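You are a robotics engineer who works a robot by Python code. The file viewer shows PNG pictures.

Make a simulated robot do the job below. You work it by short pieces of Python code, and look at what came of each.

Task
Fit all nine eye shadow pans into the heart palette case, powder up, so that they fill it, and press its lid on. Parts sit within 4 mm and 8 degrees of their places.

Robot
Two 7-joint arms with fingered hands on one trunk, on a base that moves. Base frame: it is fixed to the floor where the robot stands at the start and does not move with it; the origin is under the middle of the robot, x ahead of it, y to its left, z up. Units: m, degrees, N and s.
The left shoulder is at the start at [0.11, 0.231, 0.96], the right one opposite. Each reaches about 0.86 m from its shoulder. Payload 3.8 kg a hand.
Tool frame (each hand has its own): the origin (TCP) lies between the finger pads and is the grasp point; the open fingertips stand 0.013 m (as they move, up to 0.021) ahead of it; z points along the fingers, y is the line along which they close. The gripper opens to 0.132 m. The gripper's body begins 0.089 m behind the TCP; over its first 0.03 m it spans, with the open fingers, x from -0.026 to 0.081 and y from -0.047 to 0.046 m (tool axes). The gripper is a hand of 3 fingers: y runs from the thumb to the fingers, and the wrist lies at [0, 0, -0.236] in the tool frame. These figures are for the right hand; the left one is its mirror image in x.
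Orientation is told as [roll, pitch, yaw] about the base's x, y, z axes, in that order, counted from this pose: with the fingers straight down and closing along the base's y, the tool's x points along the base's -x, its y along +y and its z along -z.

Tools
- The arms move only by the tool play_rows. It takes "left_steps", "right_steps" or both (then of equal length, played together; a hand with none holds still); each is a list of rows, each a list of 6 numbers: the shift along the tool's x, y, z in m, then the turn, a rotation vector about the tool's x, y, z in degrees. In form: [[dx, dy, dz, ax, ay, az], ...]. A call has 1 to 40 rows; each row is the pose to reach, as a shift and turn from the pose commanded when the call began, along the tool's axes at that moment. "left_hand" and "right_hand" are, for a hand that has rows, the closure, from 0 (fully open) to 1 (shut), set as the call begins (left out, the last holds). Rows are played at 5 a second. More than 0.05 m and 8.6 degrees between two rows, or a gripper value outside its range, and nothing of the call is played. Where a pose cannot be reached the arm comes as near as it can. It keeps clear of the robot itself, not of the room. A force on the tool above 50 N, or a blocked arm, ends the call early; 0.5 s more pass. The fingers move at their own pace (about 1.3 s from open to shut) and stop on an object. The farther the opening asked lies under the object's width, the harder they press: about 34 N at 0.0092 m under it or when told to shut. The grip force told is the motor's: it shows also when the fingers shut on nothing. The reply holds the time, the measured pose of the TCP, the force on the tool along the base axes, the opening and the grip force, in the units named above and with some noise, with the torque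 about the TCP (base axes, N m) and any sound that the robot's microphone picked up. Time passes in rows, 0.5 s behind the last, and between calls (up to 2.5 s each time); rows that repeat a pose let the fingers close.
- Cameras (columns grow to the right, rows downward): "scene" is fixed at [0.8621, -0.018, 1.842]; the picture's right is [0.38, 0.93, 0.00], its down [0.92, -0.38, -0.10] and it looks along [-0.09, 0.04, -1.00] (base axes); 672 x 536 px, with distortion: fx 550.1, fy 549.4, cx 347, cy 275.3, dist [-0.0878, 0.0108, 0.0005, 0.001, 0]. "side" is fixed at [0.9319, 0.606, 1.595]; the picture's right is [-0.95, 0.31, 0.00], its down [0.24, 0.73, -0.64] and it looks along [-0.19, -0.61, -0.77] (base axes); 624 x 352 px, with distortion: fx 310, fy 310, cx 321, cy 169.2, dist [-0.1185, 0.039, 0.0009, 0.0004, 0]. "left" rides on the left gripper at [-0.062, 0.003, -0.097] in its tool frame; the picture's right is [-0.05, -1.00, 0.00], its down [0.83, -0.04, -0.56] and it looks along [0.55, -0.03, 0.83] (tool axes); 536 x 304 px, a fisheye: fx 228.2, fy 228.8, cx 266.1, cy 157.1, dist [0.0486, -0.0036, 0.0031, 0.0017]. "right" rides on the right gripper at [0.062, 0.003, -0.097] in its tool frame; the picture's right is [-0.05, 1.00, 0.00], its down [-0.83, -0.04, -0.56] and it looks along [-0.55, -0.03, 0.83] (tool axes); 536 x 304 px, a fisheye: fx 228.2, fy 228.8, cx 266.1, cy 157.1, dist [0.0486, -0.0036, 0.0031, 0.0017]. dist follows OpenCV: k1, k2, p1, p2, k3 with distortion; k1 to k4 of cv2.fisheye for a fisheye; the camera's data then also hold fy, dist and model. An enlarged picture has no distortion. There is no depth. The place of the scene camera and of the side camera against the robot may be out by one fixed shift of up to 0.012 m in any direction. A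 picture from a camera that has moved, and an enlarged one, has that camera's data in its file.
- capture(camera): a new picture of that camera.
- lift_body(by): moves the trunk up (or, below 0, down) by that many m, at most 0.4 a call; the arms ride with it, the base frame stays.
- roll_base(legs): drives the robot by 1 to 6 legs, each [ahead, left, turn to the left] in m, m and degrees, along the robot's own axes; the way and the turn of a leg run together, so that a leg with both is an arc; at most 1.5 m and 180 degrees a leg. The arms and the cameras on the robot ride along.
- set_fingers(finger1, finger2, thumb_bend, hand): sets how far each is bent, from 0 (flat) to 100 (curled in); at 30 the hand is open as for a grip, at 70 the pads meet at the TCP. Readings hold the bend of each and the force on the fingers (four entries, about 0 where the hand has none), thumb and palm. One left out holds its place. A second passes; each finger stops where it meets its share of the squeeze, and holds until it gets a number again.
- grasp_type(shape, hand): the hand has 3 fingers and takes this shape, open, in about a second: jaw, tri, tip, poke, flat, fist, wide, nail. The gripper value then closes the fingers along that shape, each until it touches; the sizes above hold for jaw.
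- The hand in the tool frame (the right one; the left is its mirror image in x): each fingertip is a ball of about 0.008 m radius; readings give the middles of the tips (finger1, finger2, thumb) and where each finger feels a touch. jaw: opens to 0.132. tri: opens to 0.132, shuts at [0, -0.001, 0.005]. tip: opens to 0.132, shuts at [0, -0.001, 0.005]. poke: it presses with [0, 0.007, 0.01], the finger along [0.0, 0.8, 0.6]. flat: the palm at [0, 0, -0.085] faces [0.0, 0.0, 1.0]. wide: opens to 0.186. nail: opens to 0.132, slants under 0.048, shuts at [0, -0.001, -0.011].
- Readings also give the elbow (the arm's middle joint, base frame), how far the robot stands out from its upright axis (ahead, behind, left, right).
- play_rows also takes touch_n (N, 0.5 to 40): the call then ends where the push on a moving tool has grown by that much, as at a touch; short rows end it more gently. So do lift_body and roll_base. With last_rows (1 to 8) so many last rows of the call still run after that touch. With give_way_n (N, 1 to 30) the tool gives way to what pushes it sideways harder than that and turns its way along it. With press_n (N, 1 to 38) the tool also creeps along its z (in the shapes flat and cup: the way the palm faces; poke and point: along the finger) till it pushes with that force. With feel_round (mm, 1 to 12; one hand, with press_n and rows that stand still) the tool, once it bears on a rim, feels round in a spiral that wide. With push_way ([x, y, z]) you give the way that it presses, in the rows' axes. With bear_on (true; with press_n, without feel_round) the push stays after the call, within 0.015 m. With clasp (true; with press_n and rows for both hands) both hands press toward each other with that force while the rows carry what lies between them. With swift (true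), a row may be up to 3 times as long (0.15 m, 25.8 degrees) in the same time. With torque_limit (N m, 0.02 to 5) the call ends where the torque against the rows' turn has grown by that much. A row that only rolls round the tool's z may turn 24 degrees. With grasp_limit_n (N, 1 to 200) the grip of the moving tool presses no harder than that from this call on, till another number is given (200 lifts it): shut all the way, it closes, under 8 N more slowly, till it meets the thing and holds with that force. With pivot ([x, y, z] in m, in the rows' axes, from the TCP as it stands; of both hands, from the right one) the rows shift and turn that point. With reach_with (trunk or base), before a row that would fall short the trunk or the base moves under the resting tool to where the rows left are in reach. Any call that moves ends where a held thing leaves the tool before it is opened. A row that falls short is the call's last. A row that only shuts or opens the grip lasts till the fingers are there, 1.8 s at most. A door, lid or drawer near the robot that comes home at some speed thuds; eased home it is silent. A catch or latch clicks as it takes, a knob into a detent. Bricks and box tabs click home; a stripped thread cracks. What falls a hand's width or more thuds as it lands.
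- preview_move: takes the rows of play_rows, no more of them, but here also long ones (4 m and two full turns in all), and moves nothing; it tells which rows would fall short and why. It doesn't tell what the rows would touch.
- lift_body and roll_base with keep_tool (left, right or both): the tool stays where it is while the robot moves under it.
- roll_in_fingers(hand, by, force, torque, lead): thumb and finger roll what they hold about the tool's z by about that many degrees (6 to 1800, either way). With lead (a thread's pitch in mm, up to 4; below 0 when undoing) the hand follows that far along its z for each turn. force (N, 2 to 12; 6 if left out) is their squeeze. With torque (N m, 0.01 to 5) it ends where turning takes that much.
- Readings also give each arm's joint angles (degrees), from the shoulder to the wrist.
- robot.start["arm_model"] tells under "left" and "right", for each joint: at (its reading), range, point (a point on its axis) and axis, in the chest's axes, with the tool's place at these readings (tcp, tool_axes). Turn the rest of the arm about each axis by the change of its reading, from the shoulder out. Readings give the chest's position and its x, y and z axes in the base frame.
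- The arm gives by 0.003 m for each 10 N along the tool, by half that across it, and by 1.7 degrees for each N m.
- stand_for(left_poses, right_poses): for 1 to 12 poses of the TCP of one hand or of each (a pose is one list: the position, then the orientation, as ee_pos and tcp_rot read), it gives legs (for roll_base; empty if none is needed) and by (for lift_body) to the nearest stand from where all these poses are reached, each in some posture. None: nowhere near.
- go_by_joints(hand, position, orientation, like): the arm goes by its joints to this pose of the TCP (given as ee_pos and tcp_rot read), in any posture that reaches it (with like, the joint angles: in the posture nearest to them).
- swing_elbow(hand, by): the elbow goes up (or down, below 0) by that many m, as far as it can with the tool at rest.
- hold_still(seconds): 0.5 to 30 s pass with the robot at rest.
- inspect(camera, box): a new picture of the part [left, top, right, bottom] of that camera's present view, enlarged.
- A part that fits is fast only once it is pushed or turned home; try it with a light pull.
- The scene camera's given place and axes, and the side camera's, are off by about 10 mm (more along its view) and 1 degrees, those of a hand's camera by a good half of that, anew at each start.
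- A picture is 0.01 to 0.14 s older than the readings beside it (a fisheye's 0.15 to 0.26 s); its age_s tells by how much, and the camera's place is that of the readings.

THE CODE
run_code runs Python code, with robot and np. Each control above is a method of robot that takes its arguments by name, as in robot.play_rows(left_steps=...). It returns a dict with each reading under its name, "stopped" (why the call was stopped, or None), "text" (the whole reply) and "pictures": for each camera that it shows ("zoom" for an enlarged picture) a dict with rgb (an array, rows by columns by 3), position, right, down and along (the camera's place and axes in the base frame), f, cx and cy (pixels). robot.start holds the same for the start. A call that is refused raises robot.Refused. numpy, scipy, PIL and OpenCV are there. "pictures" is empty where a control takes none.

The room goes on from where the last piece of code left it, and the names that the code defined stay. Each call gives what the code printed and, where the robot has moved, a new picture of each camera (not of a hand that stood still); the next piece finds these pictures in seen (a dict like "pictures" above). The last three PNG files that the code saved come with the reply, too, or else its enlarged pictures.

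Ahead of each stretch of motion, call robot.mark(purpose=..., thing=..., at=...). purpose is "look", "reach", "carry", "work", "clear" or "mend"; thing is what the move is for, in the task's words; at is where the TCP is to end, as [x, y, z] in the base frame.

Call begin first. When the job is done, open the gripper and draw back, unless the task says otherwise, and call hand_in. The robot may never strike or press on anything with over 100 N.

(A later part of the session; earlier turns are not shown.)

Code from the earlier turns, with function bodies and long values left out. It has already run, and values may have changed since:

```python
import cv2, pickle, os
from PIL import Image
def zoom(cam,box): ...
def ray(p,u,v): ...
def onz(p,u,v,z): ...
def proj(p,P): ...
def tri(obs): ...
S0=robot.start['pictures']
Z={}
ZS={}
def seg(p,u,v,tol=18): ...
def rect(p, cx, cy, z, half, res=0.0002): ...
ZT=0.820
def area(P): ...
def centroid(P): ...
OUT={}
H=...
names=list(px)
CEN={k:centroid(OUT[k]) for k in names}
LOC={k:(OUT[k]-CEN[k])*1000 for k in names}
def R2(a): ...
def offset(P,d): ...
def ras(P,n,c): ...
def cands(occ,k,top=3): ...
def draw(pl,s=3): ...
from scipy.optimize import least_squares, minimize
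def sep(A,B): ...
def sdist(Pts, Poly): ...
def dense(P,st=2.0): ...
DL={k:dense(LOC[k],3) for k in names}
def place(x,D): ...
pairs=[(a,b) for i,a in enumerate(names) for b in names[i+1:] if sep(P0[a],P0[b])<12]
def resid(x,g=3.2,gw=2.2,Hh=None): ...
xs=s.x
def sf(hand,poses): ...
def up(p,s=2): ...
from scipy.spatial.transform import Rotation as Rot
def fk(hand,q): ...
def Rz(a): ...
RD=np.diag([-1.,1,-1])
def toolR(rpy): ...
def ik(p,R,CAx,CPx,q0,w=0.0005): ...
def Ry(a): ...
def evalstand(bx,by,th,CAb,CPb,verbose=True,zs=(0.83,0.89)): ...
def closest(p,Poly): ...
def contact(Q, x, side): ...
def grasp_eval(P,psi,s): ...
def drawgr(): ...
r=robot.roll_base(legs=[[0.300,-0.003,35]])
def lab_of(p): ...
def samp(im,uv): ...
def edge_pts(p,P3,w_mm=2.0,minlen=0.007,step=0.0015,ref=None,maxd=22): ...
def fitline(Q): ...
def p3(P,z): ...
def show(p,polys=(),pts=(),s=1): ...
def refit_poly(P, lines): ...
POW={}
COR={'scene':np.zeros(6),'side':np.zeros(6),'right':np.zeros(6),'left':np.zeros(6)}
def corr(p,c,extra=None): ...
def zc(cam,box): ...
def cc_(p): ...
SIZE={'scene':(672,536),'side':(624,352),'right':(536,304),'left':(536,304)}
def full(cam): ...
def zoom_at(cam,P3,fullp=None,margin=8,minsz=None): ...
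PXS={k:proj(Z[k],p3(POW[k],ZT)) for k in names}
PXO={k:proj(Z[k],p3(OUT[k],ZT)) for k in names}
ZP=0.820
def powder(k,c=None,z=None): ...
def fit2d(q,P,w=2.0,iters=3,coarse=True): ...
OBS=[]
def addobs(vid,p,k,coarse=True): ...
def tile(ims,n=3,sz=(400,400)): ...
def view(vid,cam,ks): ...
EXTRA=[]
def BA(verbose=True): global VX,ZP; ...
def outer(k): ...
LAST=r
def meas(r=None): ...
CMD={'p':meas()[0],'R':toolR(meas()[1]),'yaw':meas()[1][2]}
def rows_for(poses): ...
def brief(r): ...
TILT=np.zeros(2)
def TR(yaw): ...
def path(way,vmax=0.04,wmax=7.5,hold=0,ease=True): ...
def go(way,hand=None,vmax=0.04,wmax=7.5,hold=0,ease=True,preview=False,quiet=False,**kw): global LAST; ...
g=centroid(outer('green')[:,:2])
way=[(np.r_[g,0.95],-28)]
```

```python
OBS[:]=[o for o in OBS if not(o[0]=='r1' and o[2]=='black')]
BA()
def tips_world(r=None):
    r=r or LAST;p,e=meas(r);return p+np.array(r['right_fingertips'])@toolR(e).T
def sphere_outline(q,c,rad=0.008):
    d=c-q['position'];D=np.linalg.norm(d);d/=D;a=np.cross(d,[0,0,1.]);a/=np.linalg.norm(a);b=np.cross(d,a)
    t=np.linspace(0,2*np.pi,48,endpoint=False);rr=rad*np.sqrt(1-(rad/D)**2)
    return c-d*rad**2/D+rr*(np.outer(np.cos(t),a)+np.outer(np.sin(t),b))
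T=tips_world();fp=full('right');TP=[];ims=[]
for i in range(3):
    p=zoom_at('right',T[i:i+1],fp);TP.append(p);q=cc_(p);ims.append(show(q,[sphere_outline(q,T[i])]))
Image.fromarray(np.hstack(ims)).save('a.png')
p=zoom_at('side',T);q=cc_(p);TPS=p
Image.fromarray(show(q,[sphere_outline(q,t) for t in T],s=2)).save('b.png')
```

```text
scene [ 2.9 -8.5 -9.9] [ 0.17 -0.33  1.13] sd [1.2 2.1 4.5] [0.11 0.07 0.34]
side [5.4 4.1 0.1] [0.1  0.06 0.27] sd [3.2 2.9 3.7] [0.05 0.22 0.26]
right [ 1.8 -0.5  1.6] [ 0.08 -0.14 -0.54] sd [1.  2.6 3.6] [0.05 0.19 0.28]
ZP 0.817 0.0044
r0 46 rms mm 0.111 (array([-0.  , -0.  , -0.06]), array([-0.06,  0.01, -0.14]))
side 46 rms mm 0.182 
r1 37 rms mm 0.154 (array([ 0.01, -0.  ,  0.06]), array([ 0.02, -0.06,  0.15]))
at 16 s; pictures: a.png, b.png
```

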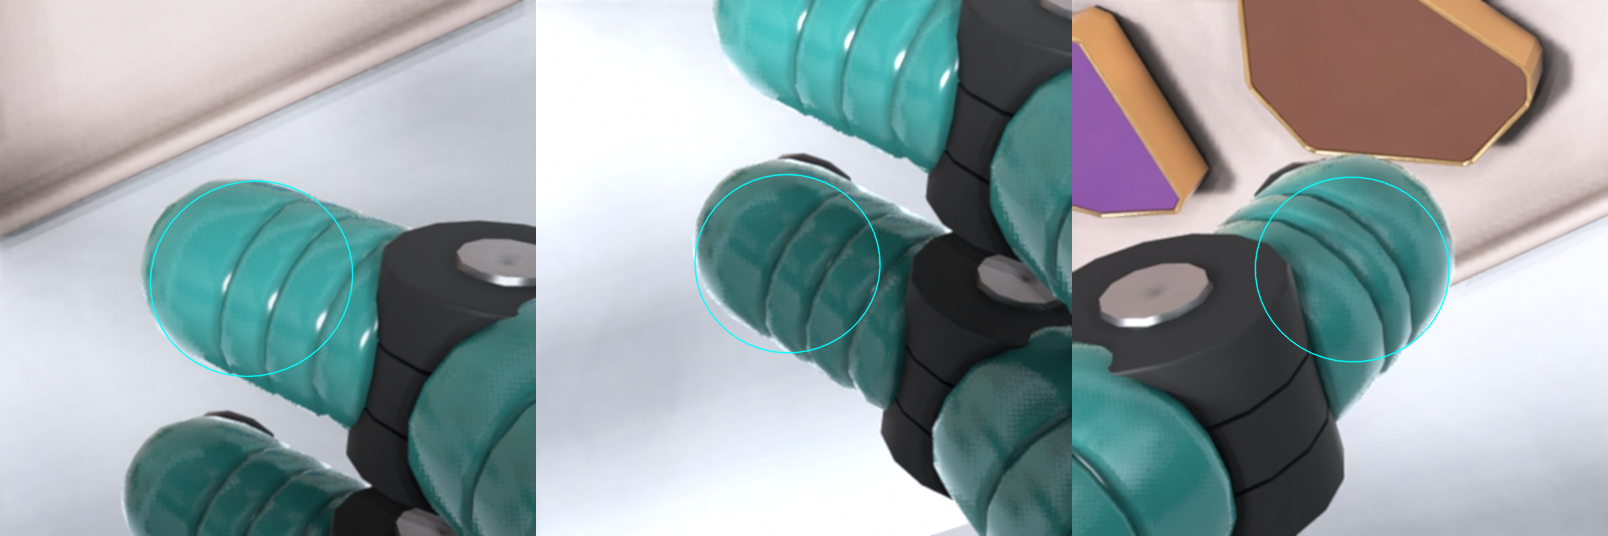

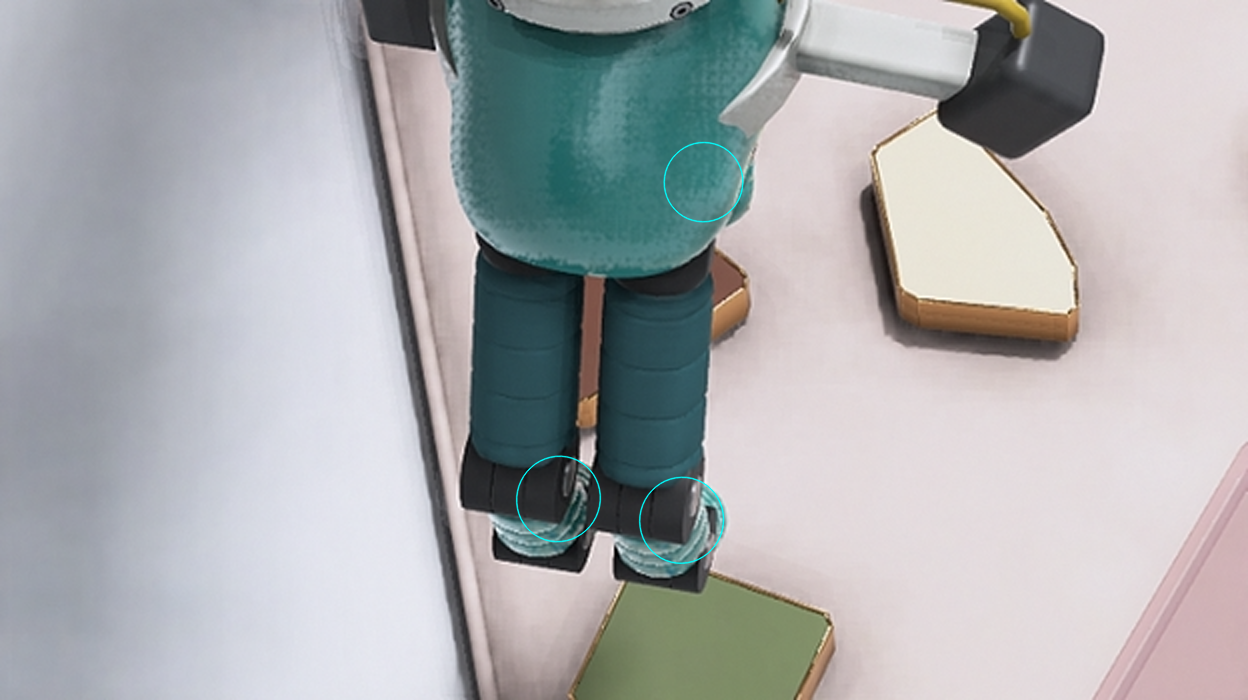

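```python
TIPOBS=[]
def tipsil(p,c,a0,a1):
    q=cc_(p);L=lab_of(p);uc=proj(q,c);Rp=0.008*p['f']/np.linalg.norm(c-q['position'])
    pts=[]
    for a in np.radians(np.arange(a0,a1,6)):
        t=np.arange(0.6*Rp,1.6*Rp,0.25);uv=uc+np.outer(t,[np.cos(a),-np.sin(a)]);pr=samp(L,uv[None])[0]
        g=-pr[:,1];i=np.nonzero(g>9)[0]
        if len(i)==0:continue
        j=np.nonzero(g<9)[0];j=j[j>i[0]]
        if len(j):pts.append(uv[j[0]])
    return np.array(pts)
ims=[]
for i,(a0,a1) in enumerate([(90,250),(105,225),(-35,95)]):
    Q=tipsil(TP[i],T[i],a0,a1);TIPOBS.append(({a:b for a,b in TP[i].items() if a not in('rgb','lab')},T[i].copy(),Q))
def tipres(c,z):
    r=[]
    for p,cen,Q in TIPOBS:
        q=corr(p,c['right']);d=ray(q,*Q.T);d/=np.linalg.norm(d,axis=1)[:,None];v=cen-q['position']
        r.append((np.linalg.norm(np.cross(d,v),axis=1)-0.008)/0.0005/np.sqrt(len(Q)/3))
    return np.concatenate(r)
EXTRA[:]=[tipres]
import inspect as _i
BA()
print((tipres(COR,0)*0.5*np.sqrt(8)).round(1))
for i in range(3):
    q=cc_(TP[i]);ims.append(show(q,[sphere_outline(q,T[i])],[TIPOBS[i][2]]))
Image.fromarray(np.hstack(ims)).save('a.png')
for k in names:print(k,centroid(outer(k)[:,:2]).round(4))
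```

```text
scene [  3.   -8.6 -11.1] [ 0.17 -0.33  1.18] sd [1.2 2.  1.5] [0.11 0.06 0.16]
side [ 4.8  3.  -0.7] [0.1  0.1  0.31] sd [1.6 1.  1.3] [0.05 0.11 0.13]
right [1.8 0.8 0.4] [ 0.08 -0.17 -0.5 ] sd [0.3 0.3 0.9] [0.05 0.09 0.14]
ZP 0.8189 0.0008
r0 46 rms mm 0.111 (array([-0.01, -0.02, -0.1 ]), array([-0.06,  0.01, -0.15]))
side 46 rms mm 0.182 
r1 37 rms mm 0.154 (array([0.01, 0.02, 0.1 ]), array([ 0.02, -0.06,  0.15]))
[-0.9 -0.9 -0.8 -0.5 -0.3 -0.3 -0.2 -0.1  0.2  0.3  0.4  0.4  0.4  0.4
  0.4  0.4  0.4  0.5  0.5  0.4  0.3  0.3  0.3  0.3  0.3  0.4  0.5 -0.2
 -0.1  0.1  0.1  0.1 -0.1 -0.1 -0.2 -0.2 -0.5 -0.5 -0.4 -0.5 -0.5 -0.7
 -0.7 -0.8 -0.8 -0.7 -0.8 -0.1 -0.2 -0.3 -0.3 -0.5 -0.5 -0.5 -0.3 -0.2
 -0.2 -0.2 -0.1 -0.   0.   0.2  0.2  0.2  0.4  0.4  0.5  0.6  0.6]
red [ 0.7376 -0.0169]
orange [0.7482 0.0545]
black [ 0.8649 -0.0094]
purple [0.8526 0.1092]
brown [0.873  0.1708]
cream [0.7881 0.1764]
pink [0.6932 0.1846]
green [0.8788 0.2603]
blue [0.8849 0.35  ]
at 16 s; pictures: a.png
```

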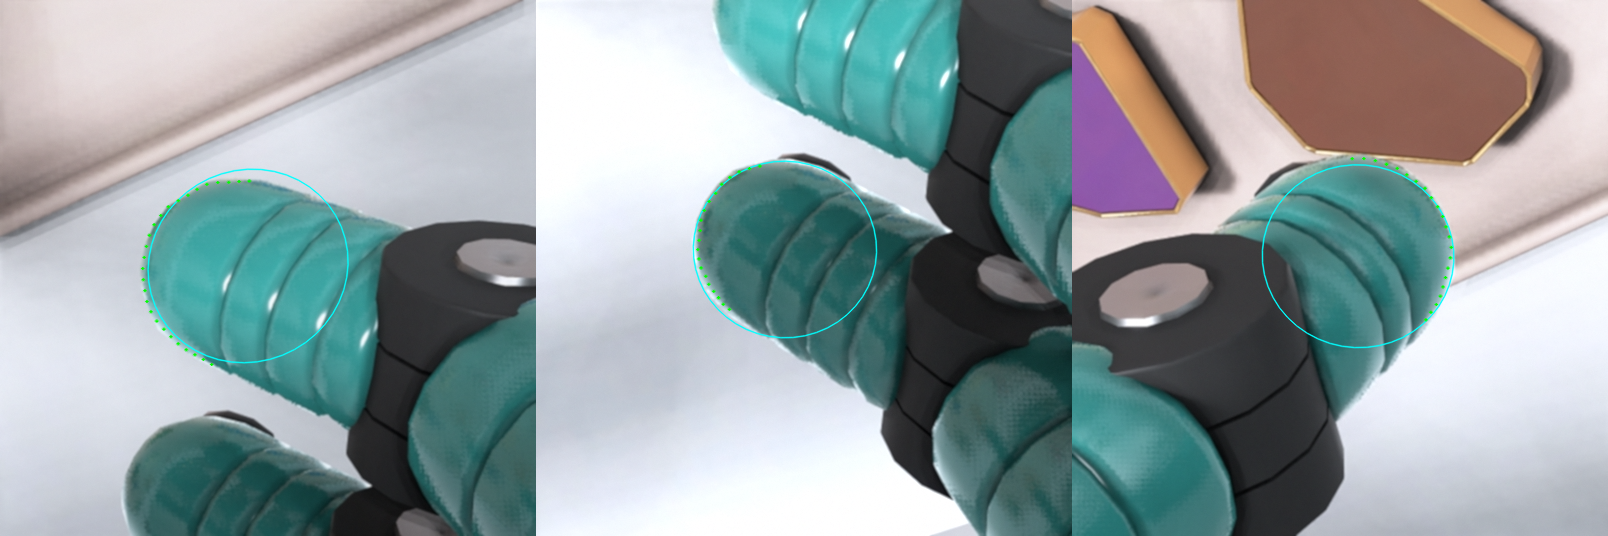

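```python
fp=full('right');ims=[]
for k in('purple','orange','cream'):
    p=zoom_at('right',powder(k),fp);q=corr(p,COR['right'],VX['r1'][:6]);O=outer(k)
    ims.append(show(q,[O,O-[0,0,0.012]],s=1))
Image.fromarray(np.hstack(ims)).save('a.png')
Z['case']['cam']='scene';Z['lid']['cam']='scene'
for k in ZS:ZS[k]['cam']='side'
qs=cc_(Z['case']);qd=cc_(ZS['case'])
print('case tip outer',tri([(qs,234,27),(qd,440,138)]))
print('case tip lip',tri([(qs,237,46),(qd,427,133)]))
print('case notch',tri([(qs,354,410),(qd,227,167)]))
print('knob',tri([(cc_(Z['lid']),361,272),(cc_(ZS['lid']),337,503-350)]))
S0['scene']['cam']='scene';S0['side']['cam']='side'
for a,b in [((109,240),(343,93)),((558,87),(455,331)),((195,517),(208,114))]:
    print('table',tri([(cc_(S0['scene']),*a),(cc_(S0['side']),*b)]))
PXH=proj(Z['case'],p3(H,0.82))
ims=[]
for z in(0.818,0.821):
    Hw=onz(qs,*PXH.T,z);im=show(qd,[Hw],s=3);ims.append(np.clip(im[200:850,520:1380]*1.5,0,255).astype(np.uint8))
Image.fromarray(np.hstack(ims)).save('b.png')
```

```text
case tip outer (array([ 0.85958736, -0.28970329,  0.81265409]), [0.0009, 0.0009])
case tip lip (array([ 0.86644267, -0.28947088,  0.8191221 ]), [0.0002, 0.0002])
case notch (array([ 0.9920258 , -0.29840246,  0.81824224]), [0.0003, 0.0003])
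knob (array([0.73808277, 0.32501365, 0.84083685]), [0.0002, 0.0002])
table (array([ 0.50560288, -0.38544664,  0.79594113]), [0.0004, 0.0004])
table (array([0.5756768 , 0.56581803, 0.8014278 ]), [0.0018, 0.0018])
table (array([ 1.06547487, -0.42440282,  0.8019978 ]), [0.0006, 0.0006])
at 16 s; pictures: a.png, b.png
```

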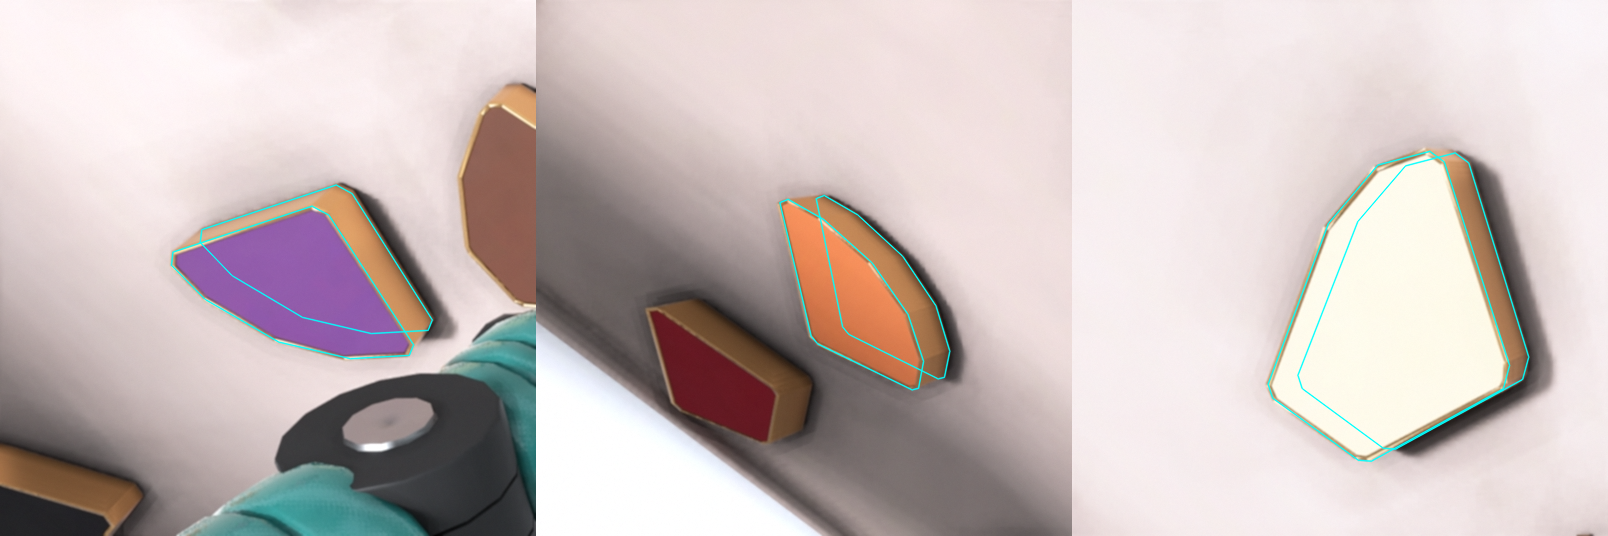

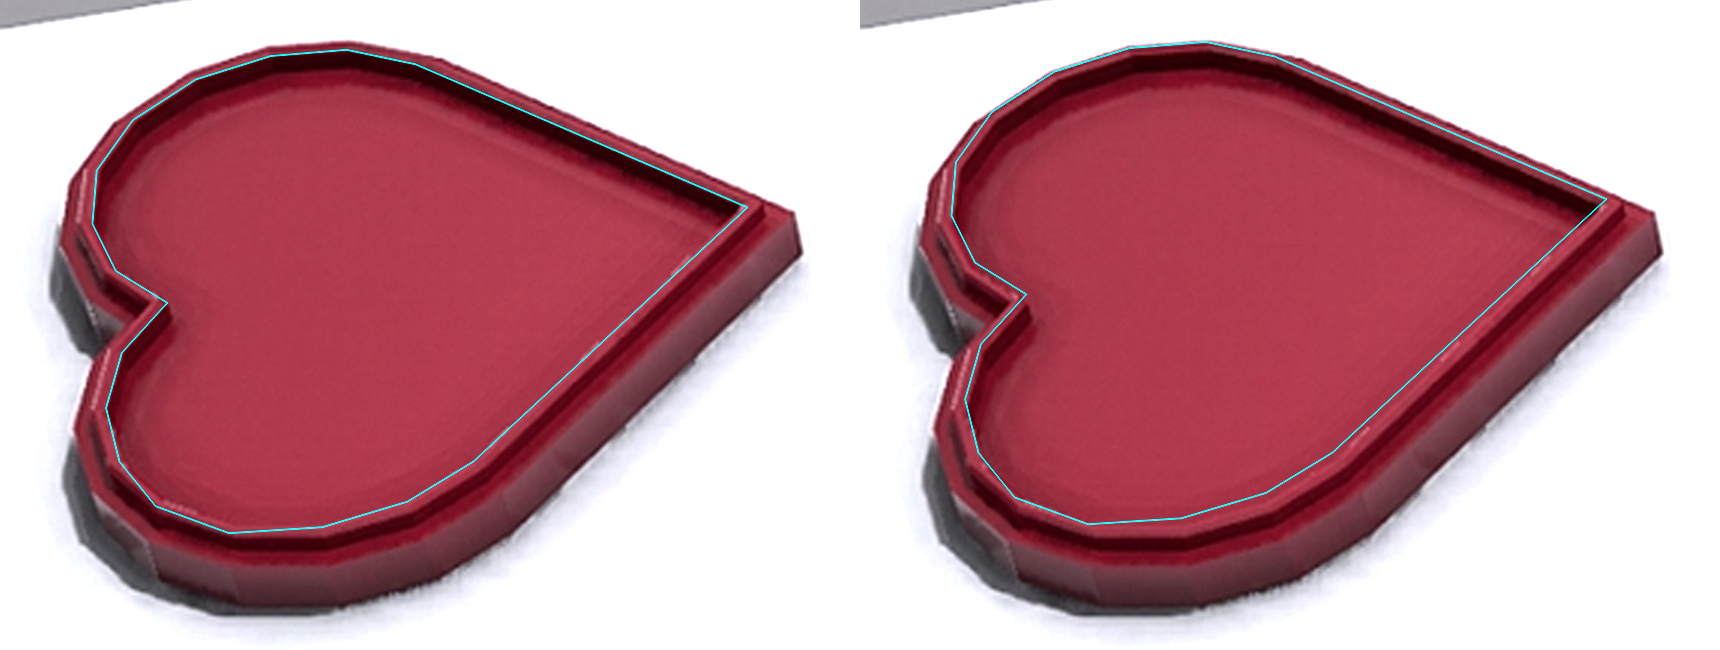

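```python
def rebuild():
    global CEN,LOC,LPW,DL
    CEN={};LOC={};LPW={}
    for k in names:
        Pw=powder(k)[:,:2];O=offset(Pw,0.0009);CEN[k]=centroid(O);LOC[k]=(O-CEN[k])*1000;LPW[k]=(Pw-CEN[k])*1000
    DL={k:dense(LOC[k],3) for k in names}
rebuild()
ZR=0.8183
H=onz(cc_(Z['case']),*PXH.T,ZR)[:,:2];HC=centroid(H);HL=(H-HC)*1000
s=least_squares(resid,xs,max_nfev=40);xs=s.x
SOL={k:tuple(xs[3*i:3*i+3]) for i,k in enumerate(names)}
P=place(xs,LOC)
print([ (a,b,round(sep(P[a],P[b]),1)) for a,b in pairs if sep(P[a],P[b])<5])
for k in names:print(k,np.round(SOL[k],1),round(sdist(P[k],HL).min(),2))
print(HC)
# tray inner rim from the first enlargement
tr=onz(cc_(S0['scene']),np.array([294,513,559,338]),np.array([234,160,285,360]),0.812)[:,:2];print(tr)
TRAY=tr if area(tr)>0 else tr[::-1]
def options(k,present,n=8,psis=range(-180,180,4)):
    T={};res_=[]
    for psi in psis:
        for s in np.arange(-10,10.1,1.0):T[psi,s]=grasp_eval(LOC[k],psi,s)
    for (psi,s),g in T.items():
        if g is None or abs(s)>8.5:continue
        nb=[T.get((psi,s+d)) for d in(-1,1)]
        if any(n_ is None for n_ in nb):continue
        A=max([g[0]]+[n_[0] for n_ in nb]);sl=max([g[1]]+[n_[1] for n_ in nb])
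        y=g[2];ym=(y[0]+y[1])/2;mid=(ym+y[2])/2;half=max(y[0]-mid,y[1]-mid,mid-y[2])+4
        pts=np.array([[s-12,mid+half],[s+12,mid+half],[s,mid-half]])@R2(psi).T+CEN[k]*1000
        cl=min([-sdist(pts,LOC[j]+CEN[j]*1000).max() for j in present if j!=k]+[sdist(pts,TRAY*1000).min()-2])-8
        res_.append((A+0.45*sl+0.5*abs(s)+3*max(0,3-cl),psi,s,A,sl,cl,mid,half))
    res_.sort(key=lambda z:z[0]);sel=[]
    for o in res_:
        if all(abs((o[1]-q[1]+180)%360-180)>20 for q in sel):sel.append(o)
        if len(sel)>=n:break
    return sel
order=['green','cream','purple','pink','orange','brown','blue','black','red']
for i,k in enumerate(order):
    rot=(SOL[k][0]+180)%360-180;print(k,round(rot))
    for o in options(k,order[i:],7):print('   cost %.0f psi %d s %.0f fric %.0f slope %.0f clear %.1f mid %.1f half %.1f'%o,'place',round(o[1]+rot))
```

```text
[('red', 'black', np.float64(1.3)), ('red', 'brown', np.float64(1.2)), ('red', 'cream', np.float64(1.1)), ('red', 'pink', np.float64(1.5)), ('red', 'green', np.float64(3.4)), ('orange', 'brown', np.float64(1.4)), ('orange', 'blue', np.float64(1.3)), ('black', 'brown', np.float64(1.4)), ('black', 'green', np.float64(1.4)), ('black', 'blue', np.float64(1.4)), ('purple', 'cream', np.float64(1.6)), ('purple', 'pink', np.float64(1.5)), ('brown', 'pink', np.float64(1.6)), ('brown', 'blue', np.float64(1.3)), ('cream', 'pink', np.float64(1.2)), ('cream', 'green', np.float64(1.8))]
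red [7.1 0.4 9.2] 18.93
orange [233.4  21.4 -56.1] 0.16
black [ 25.7 -25.  -14.8] 0.17
purple [97.8 34.4 49.9] -0.41
brown [159.7  25.3 -22. ] -0.07
cream [289.9  -7.7  45.4] 0.1
pink [ 5.7 35.5 18.2] -0.08
green [259.5 -52.5   7.4] 0.38
blue [110.1 -17.8 -47.9] 0.37
[ 0.95064349 -0.29511317]
[[ 0.64526748 -0.04125834]
 [ 0.67873823  0.40959568]
 [ 0.93699471  0.38656004]
 [ 0.89930777 -0.05809021]]
green -101
   cost 5 psi -132 s 0 fric 2 slope 2 clear 2.6 mid -2.1 half 36.5 place -233
   cost 14 psi 164 s -3 fric 2 slope 23 clear 21.2 mid 1.4 half 32.4 place 63
   cost 16 psi -28 s 0 fric 11 slope 11 clear 14.4 mid -0.6 half 30.7 place -129
   cost 21 psi 60 s 0 fric 10 slope 25 clear 4.5 mid 2.0 half 38.3 place -41
   cost 24 psi -4 s 7 fric 14 slope 14 clear 18.1 mid -4.9 half 34.5 place -105
   cost 27 psi 20 s -1 fric 10 slope 38 clear 17.3 mid -3.7 half 39.4 place -81
   cost 33 psi 140 s 0 fric 23 slope 22 clear 20.2 mid -0.4 half 29.3 place 39
cream -70
   cost 13 psi 120 s 0 fric 9 slope 9 clear 21.3 mid -3.5 half 34.9 place 50
   cost 16 psi -72 s 0 fric 5 slope 25 clear 10.3 mid 1.3 half 33.2 place -142
   cost 18 psi -96 s -1 fric 12 slope 12 clear 16.6 mid -0.0 half 32.1 place -166
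   cost 19 psi 96 s 0 fric 12 slope 15 clear 13.3 mid -1.8 half 32.8 place 26
   cost 25 psi -12 s 3 fric 16 slope 15 clear 39.0 mid -5.1 half 42.7 place -82
   cost 26 psi 156 s -4 fric 3 slope 45 clear 41.6 mid 0.9 half 40.7 place 86
   cost 26 psi 12 s -3 fric 8 slope 37 clear 36.5 mid -1.5 half 46.2 place -58
purple 98
   cost 9 psi -152 s 0 fric 3 slope 13 clear 15.9 mid -3.8 half 30.3 place -54
   cost 14 psi 72 s 1 fric 9 slope 10 clear 19.4 mid -1.2 half 30.6 place 170
   cost 17 psi -128 s -6 fric 9 slope 11 clear 17.8 mid -2.9 half 30.3 place -30
   cost 20 psi 44 s -2 fric 4 slope 33 clear 15.5 mid 0.2 half 31.5 place 142
   cost 21 psi -176 s 8 fric 10 slope 15 clear 10.4 mid -1.5 half 31.9 place -78
   cost 22 psi -16 s -3 fric 14 slope 15 clear 5.0 mid -2.6 half 32.2 place 82
   cost 25 psi 108 s 1 fric 11 slope 31 clear 9.8 mid -4.1 half 40.5 place 206
pink 6
   cost 11 psi -20 s 0 fric 7 slope 9 clear 12.5 mid -1.9 half 29.6 place -14
   cost 22 psi 4 s 1 fric 15 slope 15 clear 6.0 mid -2.9 half 31.9 place 10
   cost 26 psi 172 s 1 fric 9 slope 37 clear 6.1 mid 1.3 half 28.3 place 178
   cost 30 psi -44 s 2 fric 7 slope 33 clear 0.7 mid -1.3 half 32.9 place -38
   cost 39 psi 128 s -6 fric 6 slope 28 clear -2.7 mid -4.4 half 31.0 place 134
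   cost 50 psi -164 s 4 fric 29 slope 40 clear 6.1 mid -2.0 half 30.3 place -158
   cost 52 psi 104 s 1 fric 8 slope 8 clear -10.4 mid -3.7 half 32.5 place 110
orange -127
   cost 7 psi 132 s 0 fric 5 slope 5 clear 19.3 mid -0.8 half 29.5 place 5
   cost 12 psi -56 s 6 fric 3 slope 13 clear 27.1 mid 1.2 half 29.9 place -183
   cost 19 psi 156 s -1 fric 6 slope 28 clear 11.0 mid 0.1 half 32.6 place 29
   cost 20 psi -28 s 8 fric 9 slope 15 clear 12.6 mid -3.2 half 31.5 place -155
   cost 23 psi 0 s 0 fric 14 slope 21 clear 7.8 mid -3.5 half 34.7 place -127
   cost 25 psi 28 s -8 fric 9 slope 27 clear 12.0 mid 1.2 half 37.4 place -99
   cost 25 psi -124 s 3 fric 9 slope 31 clear 21.5 mid -4.6 half 44.9 place -251
brown 160
   cost 11 psi 24 s -1 fric 7 slope 8 clear 19.4 mid -3.4 half 32.8 place 184
   cost 13 psi 132 s 3 fric 5 slope 13 clear 9.6 mid -3.7 half 38.0 place 292
   cost 17 psi -156 s -1 fric 3 slope 30 clear 9.0 mid 0.8 half 31.5 place 4
   cost 20 psi 52 s -3 fric 5 slope 30 clear 6.5 mid 0.4 half 37.5 place 212
   cost 21 psi 0 s 4 fric 10 slope 22 clear 23.0 mid -1.3 half 37.0 place 160
   cost 24 psi 156 s -7 fric 8 slope 26 clear 15.0 mid -4.6 half 39.2 place 316
   cost 27 psi -112 s 6 fric 14 slope 14 clear 1.7 mid -4.8 half 38.8 place 48
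blue 110
   cost 10 psi 16 s 2 fric 5 slope 6 clear 2.5 mid -3.5 half 28.9 place 126
   cost 22 psi -100 s 5 fric 13 slope 13 clear 10.0 mid -5.5 half 33.8 place 10
   cost 25 psi 40 s -5 fric 14 slope 19 clear 6.8 mid -2.6 half 30.3 place 150
   cost 26 psi 124 s 2 fric 7 slope 32 clear 1.9 mid -5.1 half 39.1 place 234
   cost 26 psi 64 s -4 fric 4 slope 43 clear 11.9 mid 1.1 half 31.6 place 174
   cost 26 psi -152 s 1 fric 9 slope 39 clear 9.1 mid 0.7 half 27.8 place -42
   cost 32 psi -124 s -1 fric 22 slope 21 clear 7.8 mid -0.6 half 28.9 place -14
black 26
   cost 8 psi 156 s 1 fric 5 slope 5 clear 4.1 mid -5.6 half 35.9 place 182
   cost 11 psi 36 s -3 fric 6 slope 8 clear 4.6 mid -4.6 half 34.2 place 62
   cost 30 psi -96 s 6 fric 3 slope 23 clear -1.5 mid -5.3 half 35.4 place -70
   cost 31 psi -72 s -5 fric 8 slope 10 clear -2.3 mid -5.2 half 35.9 place -46
   cost 31 psi -28 s 1 fric 5 slope 48 clear 1.8 mid 1.9 half 36.3 place -2
   cost 35 psi 120 s 6 fric 18 slope 31 clear 3.1 mid 0.3 half 35.6 place 146
   cost 37 psi 12 s 6 fric 5 slope 33 clear -1.8 mid -2.8 half 38.5 place 38
red 7
   cost 12 psi -64 s 3 fric 7 slope 8 clear 3.2 mid 1.3 half 30.2 place -57
   cost 17 psi 112 s 8 fric 5 slope 15 clear 2.8 mid -0.7 half 32.2 place 119
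   cost 26 psi -100 s -6 fric 10 slope 29 clear 10.4 mid -4.6 half 39.2 place -93
   cost 31 psi 72 s -1 fric 7 slope 51 clear 9.2 mid -2.0 half 38.6 place 79
   cost 54 psi 16 s 5 fric 11 slope 11 clear -8.6 mid -1.3 half 31.0 place 23
   cost 54 psi 136 s 4 fric 13 slope 13 clear -8.1 mid -2.9 half 33.0 place 143
   cost 55 psi 48 s 5 fric 17 slope 42 clear -2.5 mid -2.2 half 40.7 place 55
at 16 s; pictures: none, as the robot has not moved
```

```python
GRASP={'green':(-28,0,-0.6,30.7)}
def gpos(k):
    psi,s,mid,half=GRASP[k];return CEN[k]+R2(psi)@np.array([s,mid])/1000
g=gpos('green')
robot.mark(purpose='reach',thing='green eye shadow pan',at=[*map(float,g),0.823])
go([(np.r_[g,0.88],-28),(np.r_[g,0.834],-28)],vmax=0.03)
go([(np.r_[g,0.823],-28)],vmax=0.005,touch_n=3,hold=1)
ims=view('r2','right',['green','cream','blue','brown','purple','orange'])
Image.fromarray(tile(ims)).save('a.png')
BA()
print(centroid(powder('green')[:,:2])-centroid(LPW['green'])/1000-CEN['green'])
```

```text
t 17.5 pos [0.88, 0.2594, 0.8349] rot [0.1, 0.0, -28.2] F [-0.3, -0.1, 0.4] open 0.0554 grip 0.1
  tips [[0.0118, 0.0359, 0.0052], [-0.0126, 0.0355, 0.0057], [-0.0003, -0.0369, 0.0035]] ff [0.0, 0.1, 0.0, 0.0, 0.1, 0.1] q [127.7, 57.5, -106.8, 81.4, 110.8, -70.9, 16.5] stopped None
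   ["right joints allow a turn about the tool's z of: [170.0, -190.0]", 'stops so far: 1']
  cmd [0.8785 0.2596 0.834 ] -28.0
t 18.8 pos [0.879, 0.2607, 0.8243] rot [0.1, -0.1, -28.1] F [-0.2, 0.6, 0.0] open 0.0554 grip 0.0
  tips [[0.0118, 0.0359, 0.0052], [-0.0126, 0.0355, 0.0057], [-0.0003, -0.0369, 0.0035]] ff [0.0, 0.1, 0.0, 0.1, 0.1, 0.0] q [126.6, 57.0, -106.7, 81.3, 110.1, -69.9, 16.6] stopped None
   ["right joints allow a turn about the tool's z of: [170.0, -190.0]", 'stops so far: 1']
  cmd [0.8785 0.2596 0.823 ] -28.0
scene [  2.3  -8.  -14.6] [ 0.2  -0.34  1.23] sd [1.1 1.9 1.2] [0.1  0.06 0.15]
side [ 4.6  2.7 -3.6] [0.1  0.12 0.35] sd [1.5 1.  1. ] [0.05 0.1  0.12]
right [ 2.1  0.7 -0.3] [ 0.09 -0.24 -0.45] sd [0.3 0.3 0.9] [0.04 0.09 0.13]
ZP 0.818 0.0008
r0 46 rms mm 0.109 (array([-0.17, -0.09, -0.03]), array([-0.05,  0.04, -0.12]))
side 46 rms mm 0.183 
r1 37 rms mm 0.157 (array([ 0.2 , -0.17, -0.36]), array([ 0.04, -0.09,  0.17]))
r2 14 rms mm 0.124 (array([-0.02,  0.26,  0.39]), array([-0.03,  0.03, -0.04]))
[0.00024162 0.00011575]
at 19 s; pictures: scene, right, side, a.png
```

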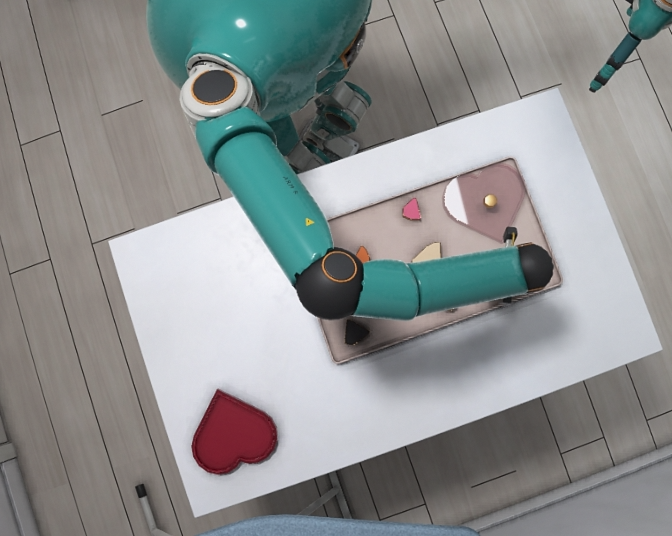

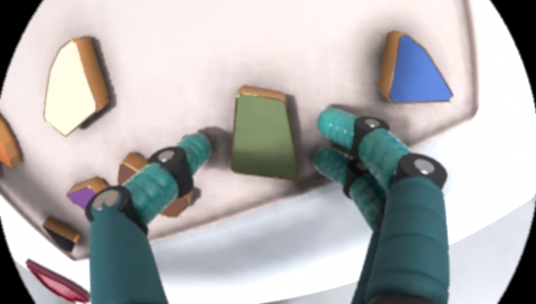

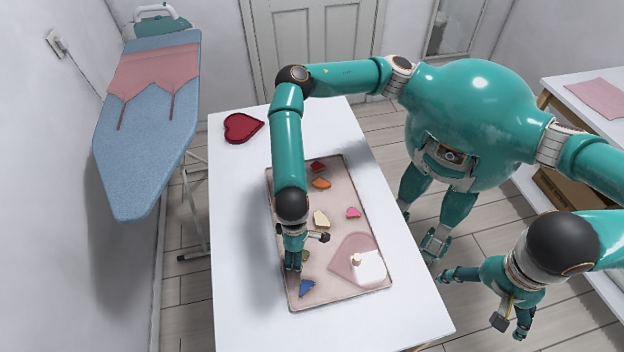

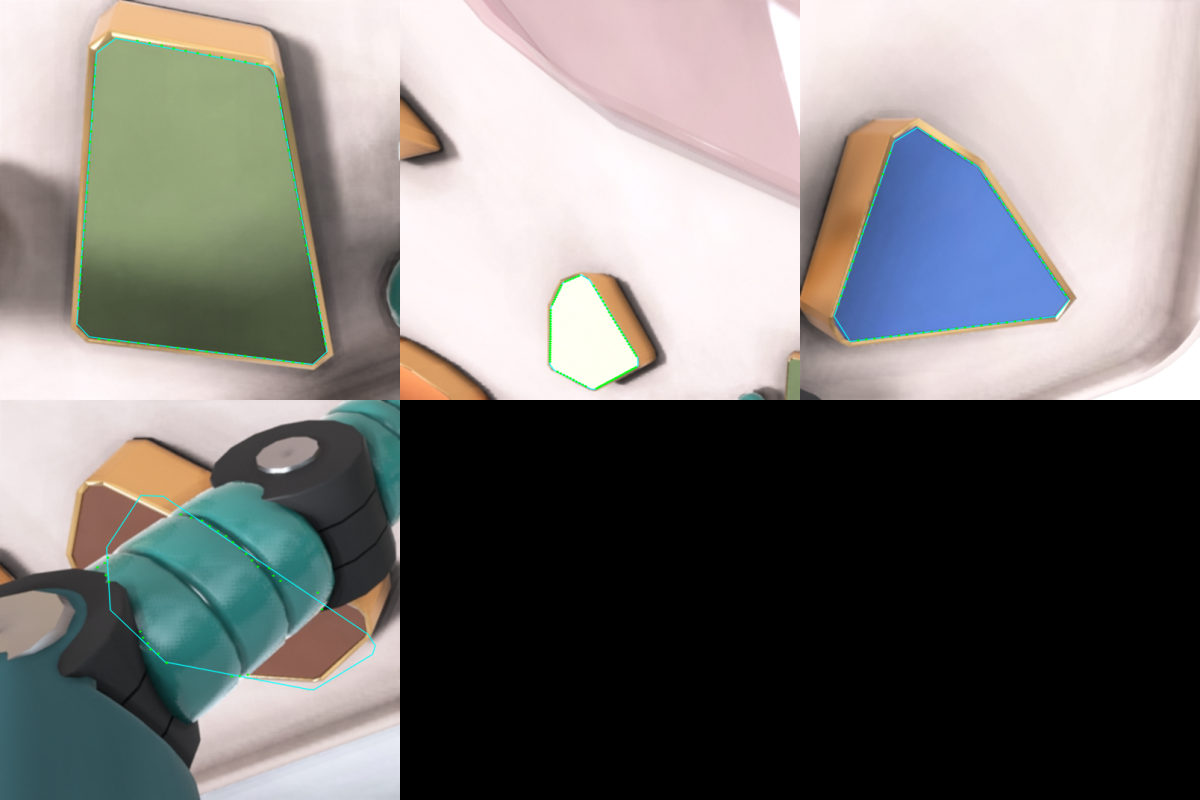

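```python
rebuild()
g=gpos('green')
def fix(target): return CMD['p']+np.asarray(target)-meas()[0]
go([(fix(np.r_[g,0.8222]),-28)],hand=1.0,grasp_limit_n=8,hold=6)
print([l for l in LAST['text'].split('\n') if 'right' in l])
fp=full('right');p=zoom_at('right',powder('green'),fp,margin=14);q=cc_(p)
Image.fromarray(show(q,[powder('green')],s=2)).save('a.png')
```

```text
t 21.6 pos [0.8785, 0.2594, 0.8225] rot [0.1, -0.1, -28.1] F [0.6, -0.3, 1.1] open 0.0267 grip 8.0
  tips [[0.0122, 0.0208, 0.0041], [-0.0123, 0.0235, 0.0053], [-0.0005, -0.0231, 0.0052]] ff [3.5, 4.6, 0.0, 0.0, 8.5, 0.0] q [126.4, 57.1, -106.8, 81.5, 110.0, -69.8, 16.7] stopped None
   ['left_mean force: [-0.01, 0.17, -0.16]', 'right_mean force: [0.05, -0.5, 0.82]', 'right_touch: [[0.0112, 0.0149, 0.0054], [-0.0121, 0.018, 0.0061], [-0.0006, -0.0171, 0.0047]]', "right joints allow a turn about the tool's z of: [170.0, -190.0]", 'stops so far: 1']
  cmd [0.8782 0.2585 0.8209] -28.0
['right_ee_pos: [0.8785, 0.2594, 0.8225]', 'right_tcp_rot: [0.1, -0.1, -28.1]', 'right_ft_force: [0.6, -0.3, 1.1]', 'right_mean force: [0.05, -0.5, 0.82]', 'right_wrist_torque: [-0.03, -0.02, -0.04]', 'right_opening: 0.0267', 'right_gripper_force: 8.0', 'right_shape: jaw', 'right_bend: [62.0, 60.0, 62.0]', 'right_finger forces: [3.5, 4.6, 0.0, 0.0, 8.5, 0.0]', 'right_fingertips: [[0.0122, 0.0208, 0.0041], [-0.0123, 0.0235, 0.0053], [-0.0005, -0.0231, 0.0052]]', 'right_touch: [[0.0112, 0.0149, 0.0054], [-0.0121, 0.018, 0.0061], [-0.0006, -0.0171, 0.0047]]', 'right_joint angles: [126.4, 57.1, -106.8, 81.5, 110.0, -69.8, 16.7]', 'right_elbow: [0.7945, -0.0112, 1.1515]', "right joints allow a turn about the tool's z of: [170.0, -190.0]"]
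at 22 s; pictures: scene, right, side, a.png
```

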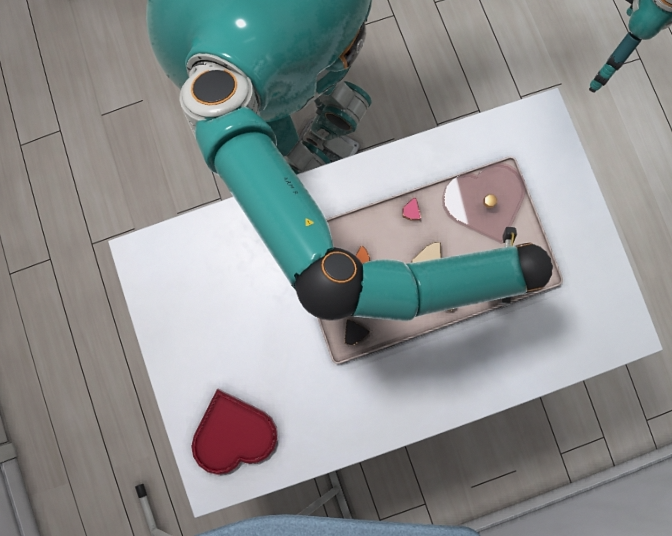

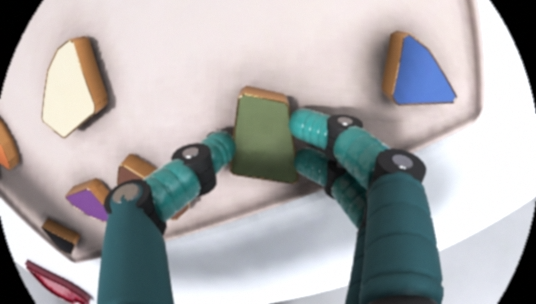

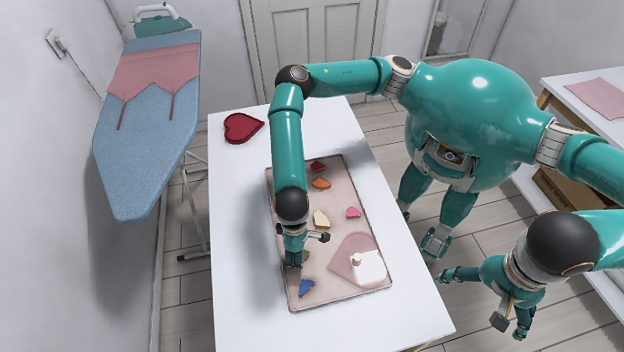

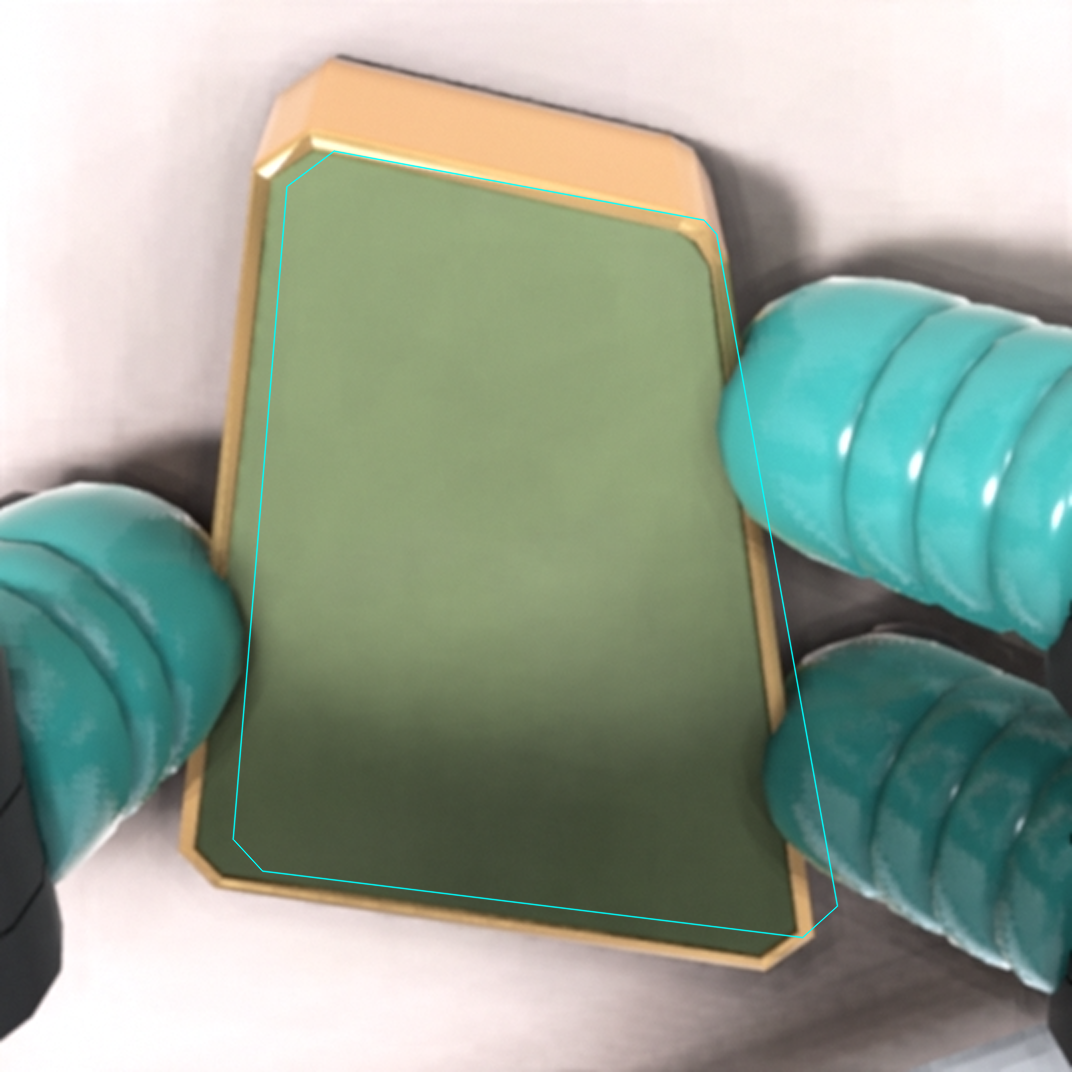

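```python
def poly3(k,R,t,which=None,dz=0):
    L=(which or LPW)[k]/1000;return np.c_[L,np.full(len(L),dz)]@R.T+t
def pose6(q,k,R,t,w=2.5,iters=4,flat=False,zfix=None,maxd=34):
    R=R.copy();t=t.copy()
    for it in range(iters):
        P=poly3(k,R,t);E=edge_pts(q,P,w_mm=w if it==0 else (1.5 if it==1 else 0.9),step=0.001,maxd=maxd)
        if len(E)<2:return None
        rays={i:ray(q,*Q.T) for i,Q in E.items()}
        L=LPW[k]/1000
        def f(x,raw=False):
            Rn=Rot.from_rotvec(x[3:6]).as_matrix()@R;tn=t+x[:3];o=Rn.T@(q['position']-tn);r=[]
            for i,d in rays.items():
                dl=d@Rn;W=o[:2]+dl[:,:2]*(-o[2]/dl[:,2])[:,None]
                a=L[i];e=L[(i+1)%len(L)]-a;e/=np.linalg.norm(e)
                r.append((W-a)@np.array([e[1],-e[0]])-x[6])
            r=np.concatenate(r)
            if raw:return r
            r=r/0.00015;r=np.sign(r)*np.sqrt(np.log1p(r**2))*0.5
            pr=[x[6]/0.00006,Rn[0,2]/(0.0005 if flat else 0.03),Rn[1,2]/(0.0005 if flat else 0.03),0 if zfix is None else (tn[2]-zfix)/0.00005]
            return np.r_[r,pr]
        x0=np.zeros(7)
        if it==0:
            x0=least_squares(lambda x:np.r_[f(x,True)/0.0005,x[6]/0.00002,x[3:5]/0.003,x[2]/0.0005],x0,loss='soft_l1',x_scale=[1e-3]*3+[0.02]*3+[1e-3]).x
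        s=least_squares(f,x0,x_scale=[1e-3]*3+[0.02]*3+[1e-3]);res=f(s.x,True)
        R=Rot.from_rotvec(s.x[3:6]).as_matrix()@R;t=t+s.x[:3]
    return dict(R=R,t=t,E=E,rms=float(np.median(abs(res))*1000),n=len(res),off=s.x[6]*1000)
def eul(R): return Rot.from_matrix(R).as_euler('xyz',degrees=True)
def pr6(nm,o): print(nm,o['t'].round(4),eul(o['R']).round(2),'med',round(o['rms'],3),'n',o['n'],'off',round(o['off'],2))
o=pose6(q,'green',np.eye(3),np.r_[CEN['green'],ZP]);pr6('green',o);print(CEN['green'],ZP)
Image.fromarray(show(q,[poly3('green',o['R'],o['t']),poly3('green',o['R'],o['t'],LOC),poly3('green',o['R'],o['t'],LOC,-0.012)],o['E'].values(),s=2)).save('a.png')
def toolpose():
    p,e=meas();return p,toolR(e)
def inhand(o):
    p,R=toolpose();return R.T@o['R'],R.T@(o['t']-p)
IH=inhand(o);print(IH[1],eul(RD@IH[0]))
H=onz(cc_(Z['case']),*PXH.T,ZR-0.0009)[:,:2];HC=centroid(H);HL=(H-HC)*1000;print(HC)
def tcp_for(IH,cen,ang,z):
    # TCP place and yaw that put the pan's middle at cen, turned by ang
    a0=eul(RD@IH[0])[2];yaw=ang-a0
    return np.r_[cen,z]-TR(yaw)@IH[1],yaw
tp,ty=tcp_for(IH,HC+np.array(SOL['green'][1:])/1000+[0.004,0],SOL['green'][0]-360,ZP+0.025);print(tp,ty)
here=CMD['p'].copy()
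way=[(here+[0,0,0.07],-28),(tp+[0,0,0.045],ty),(tp,ty)]
go(way,preview=True)
```

```text
green [0.8785 0.2585 0.8184] [-0.7  -1.02 -2.16] med 0.039 n 133 off -0.01
[0.87902424 0.26019672] 0.8180117303915022
[-0.00038468 -0.00078121  0.00414356] [-0.74518895 -0.88398336 25.9373774 ]
[ 0.95073597 -0.29736027]
[ 0.90313619 -0.29010642  0.84715529] -126.45531717513173
19 every row is in reach
right fingertips at the last pose, as now bent (base frame): [[0.929, -0.293, 0.842], [0.917, -0.314, 0.841], [0.886, -0.276, 0.842]]
at 22 s; pictures: scene, side, a.png
```

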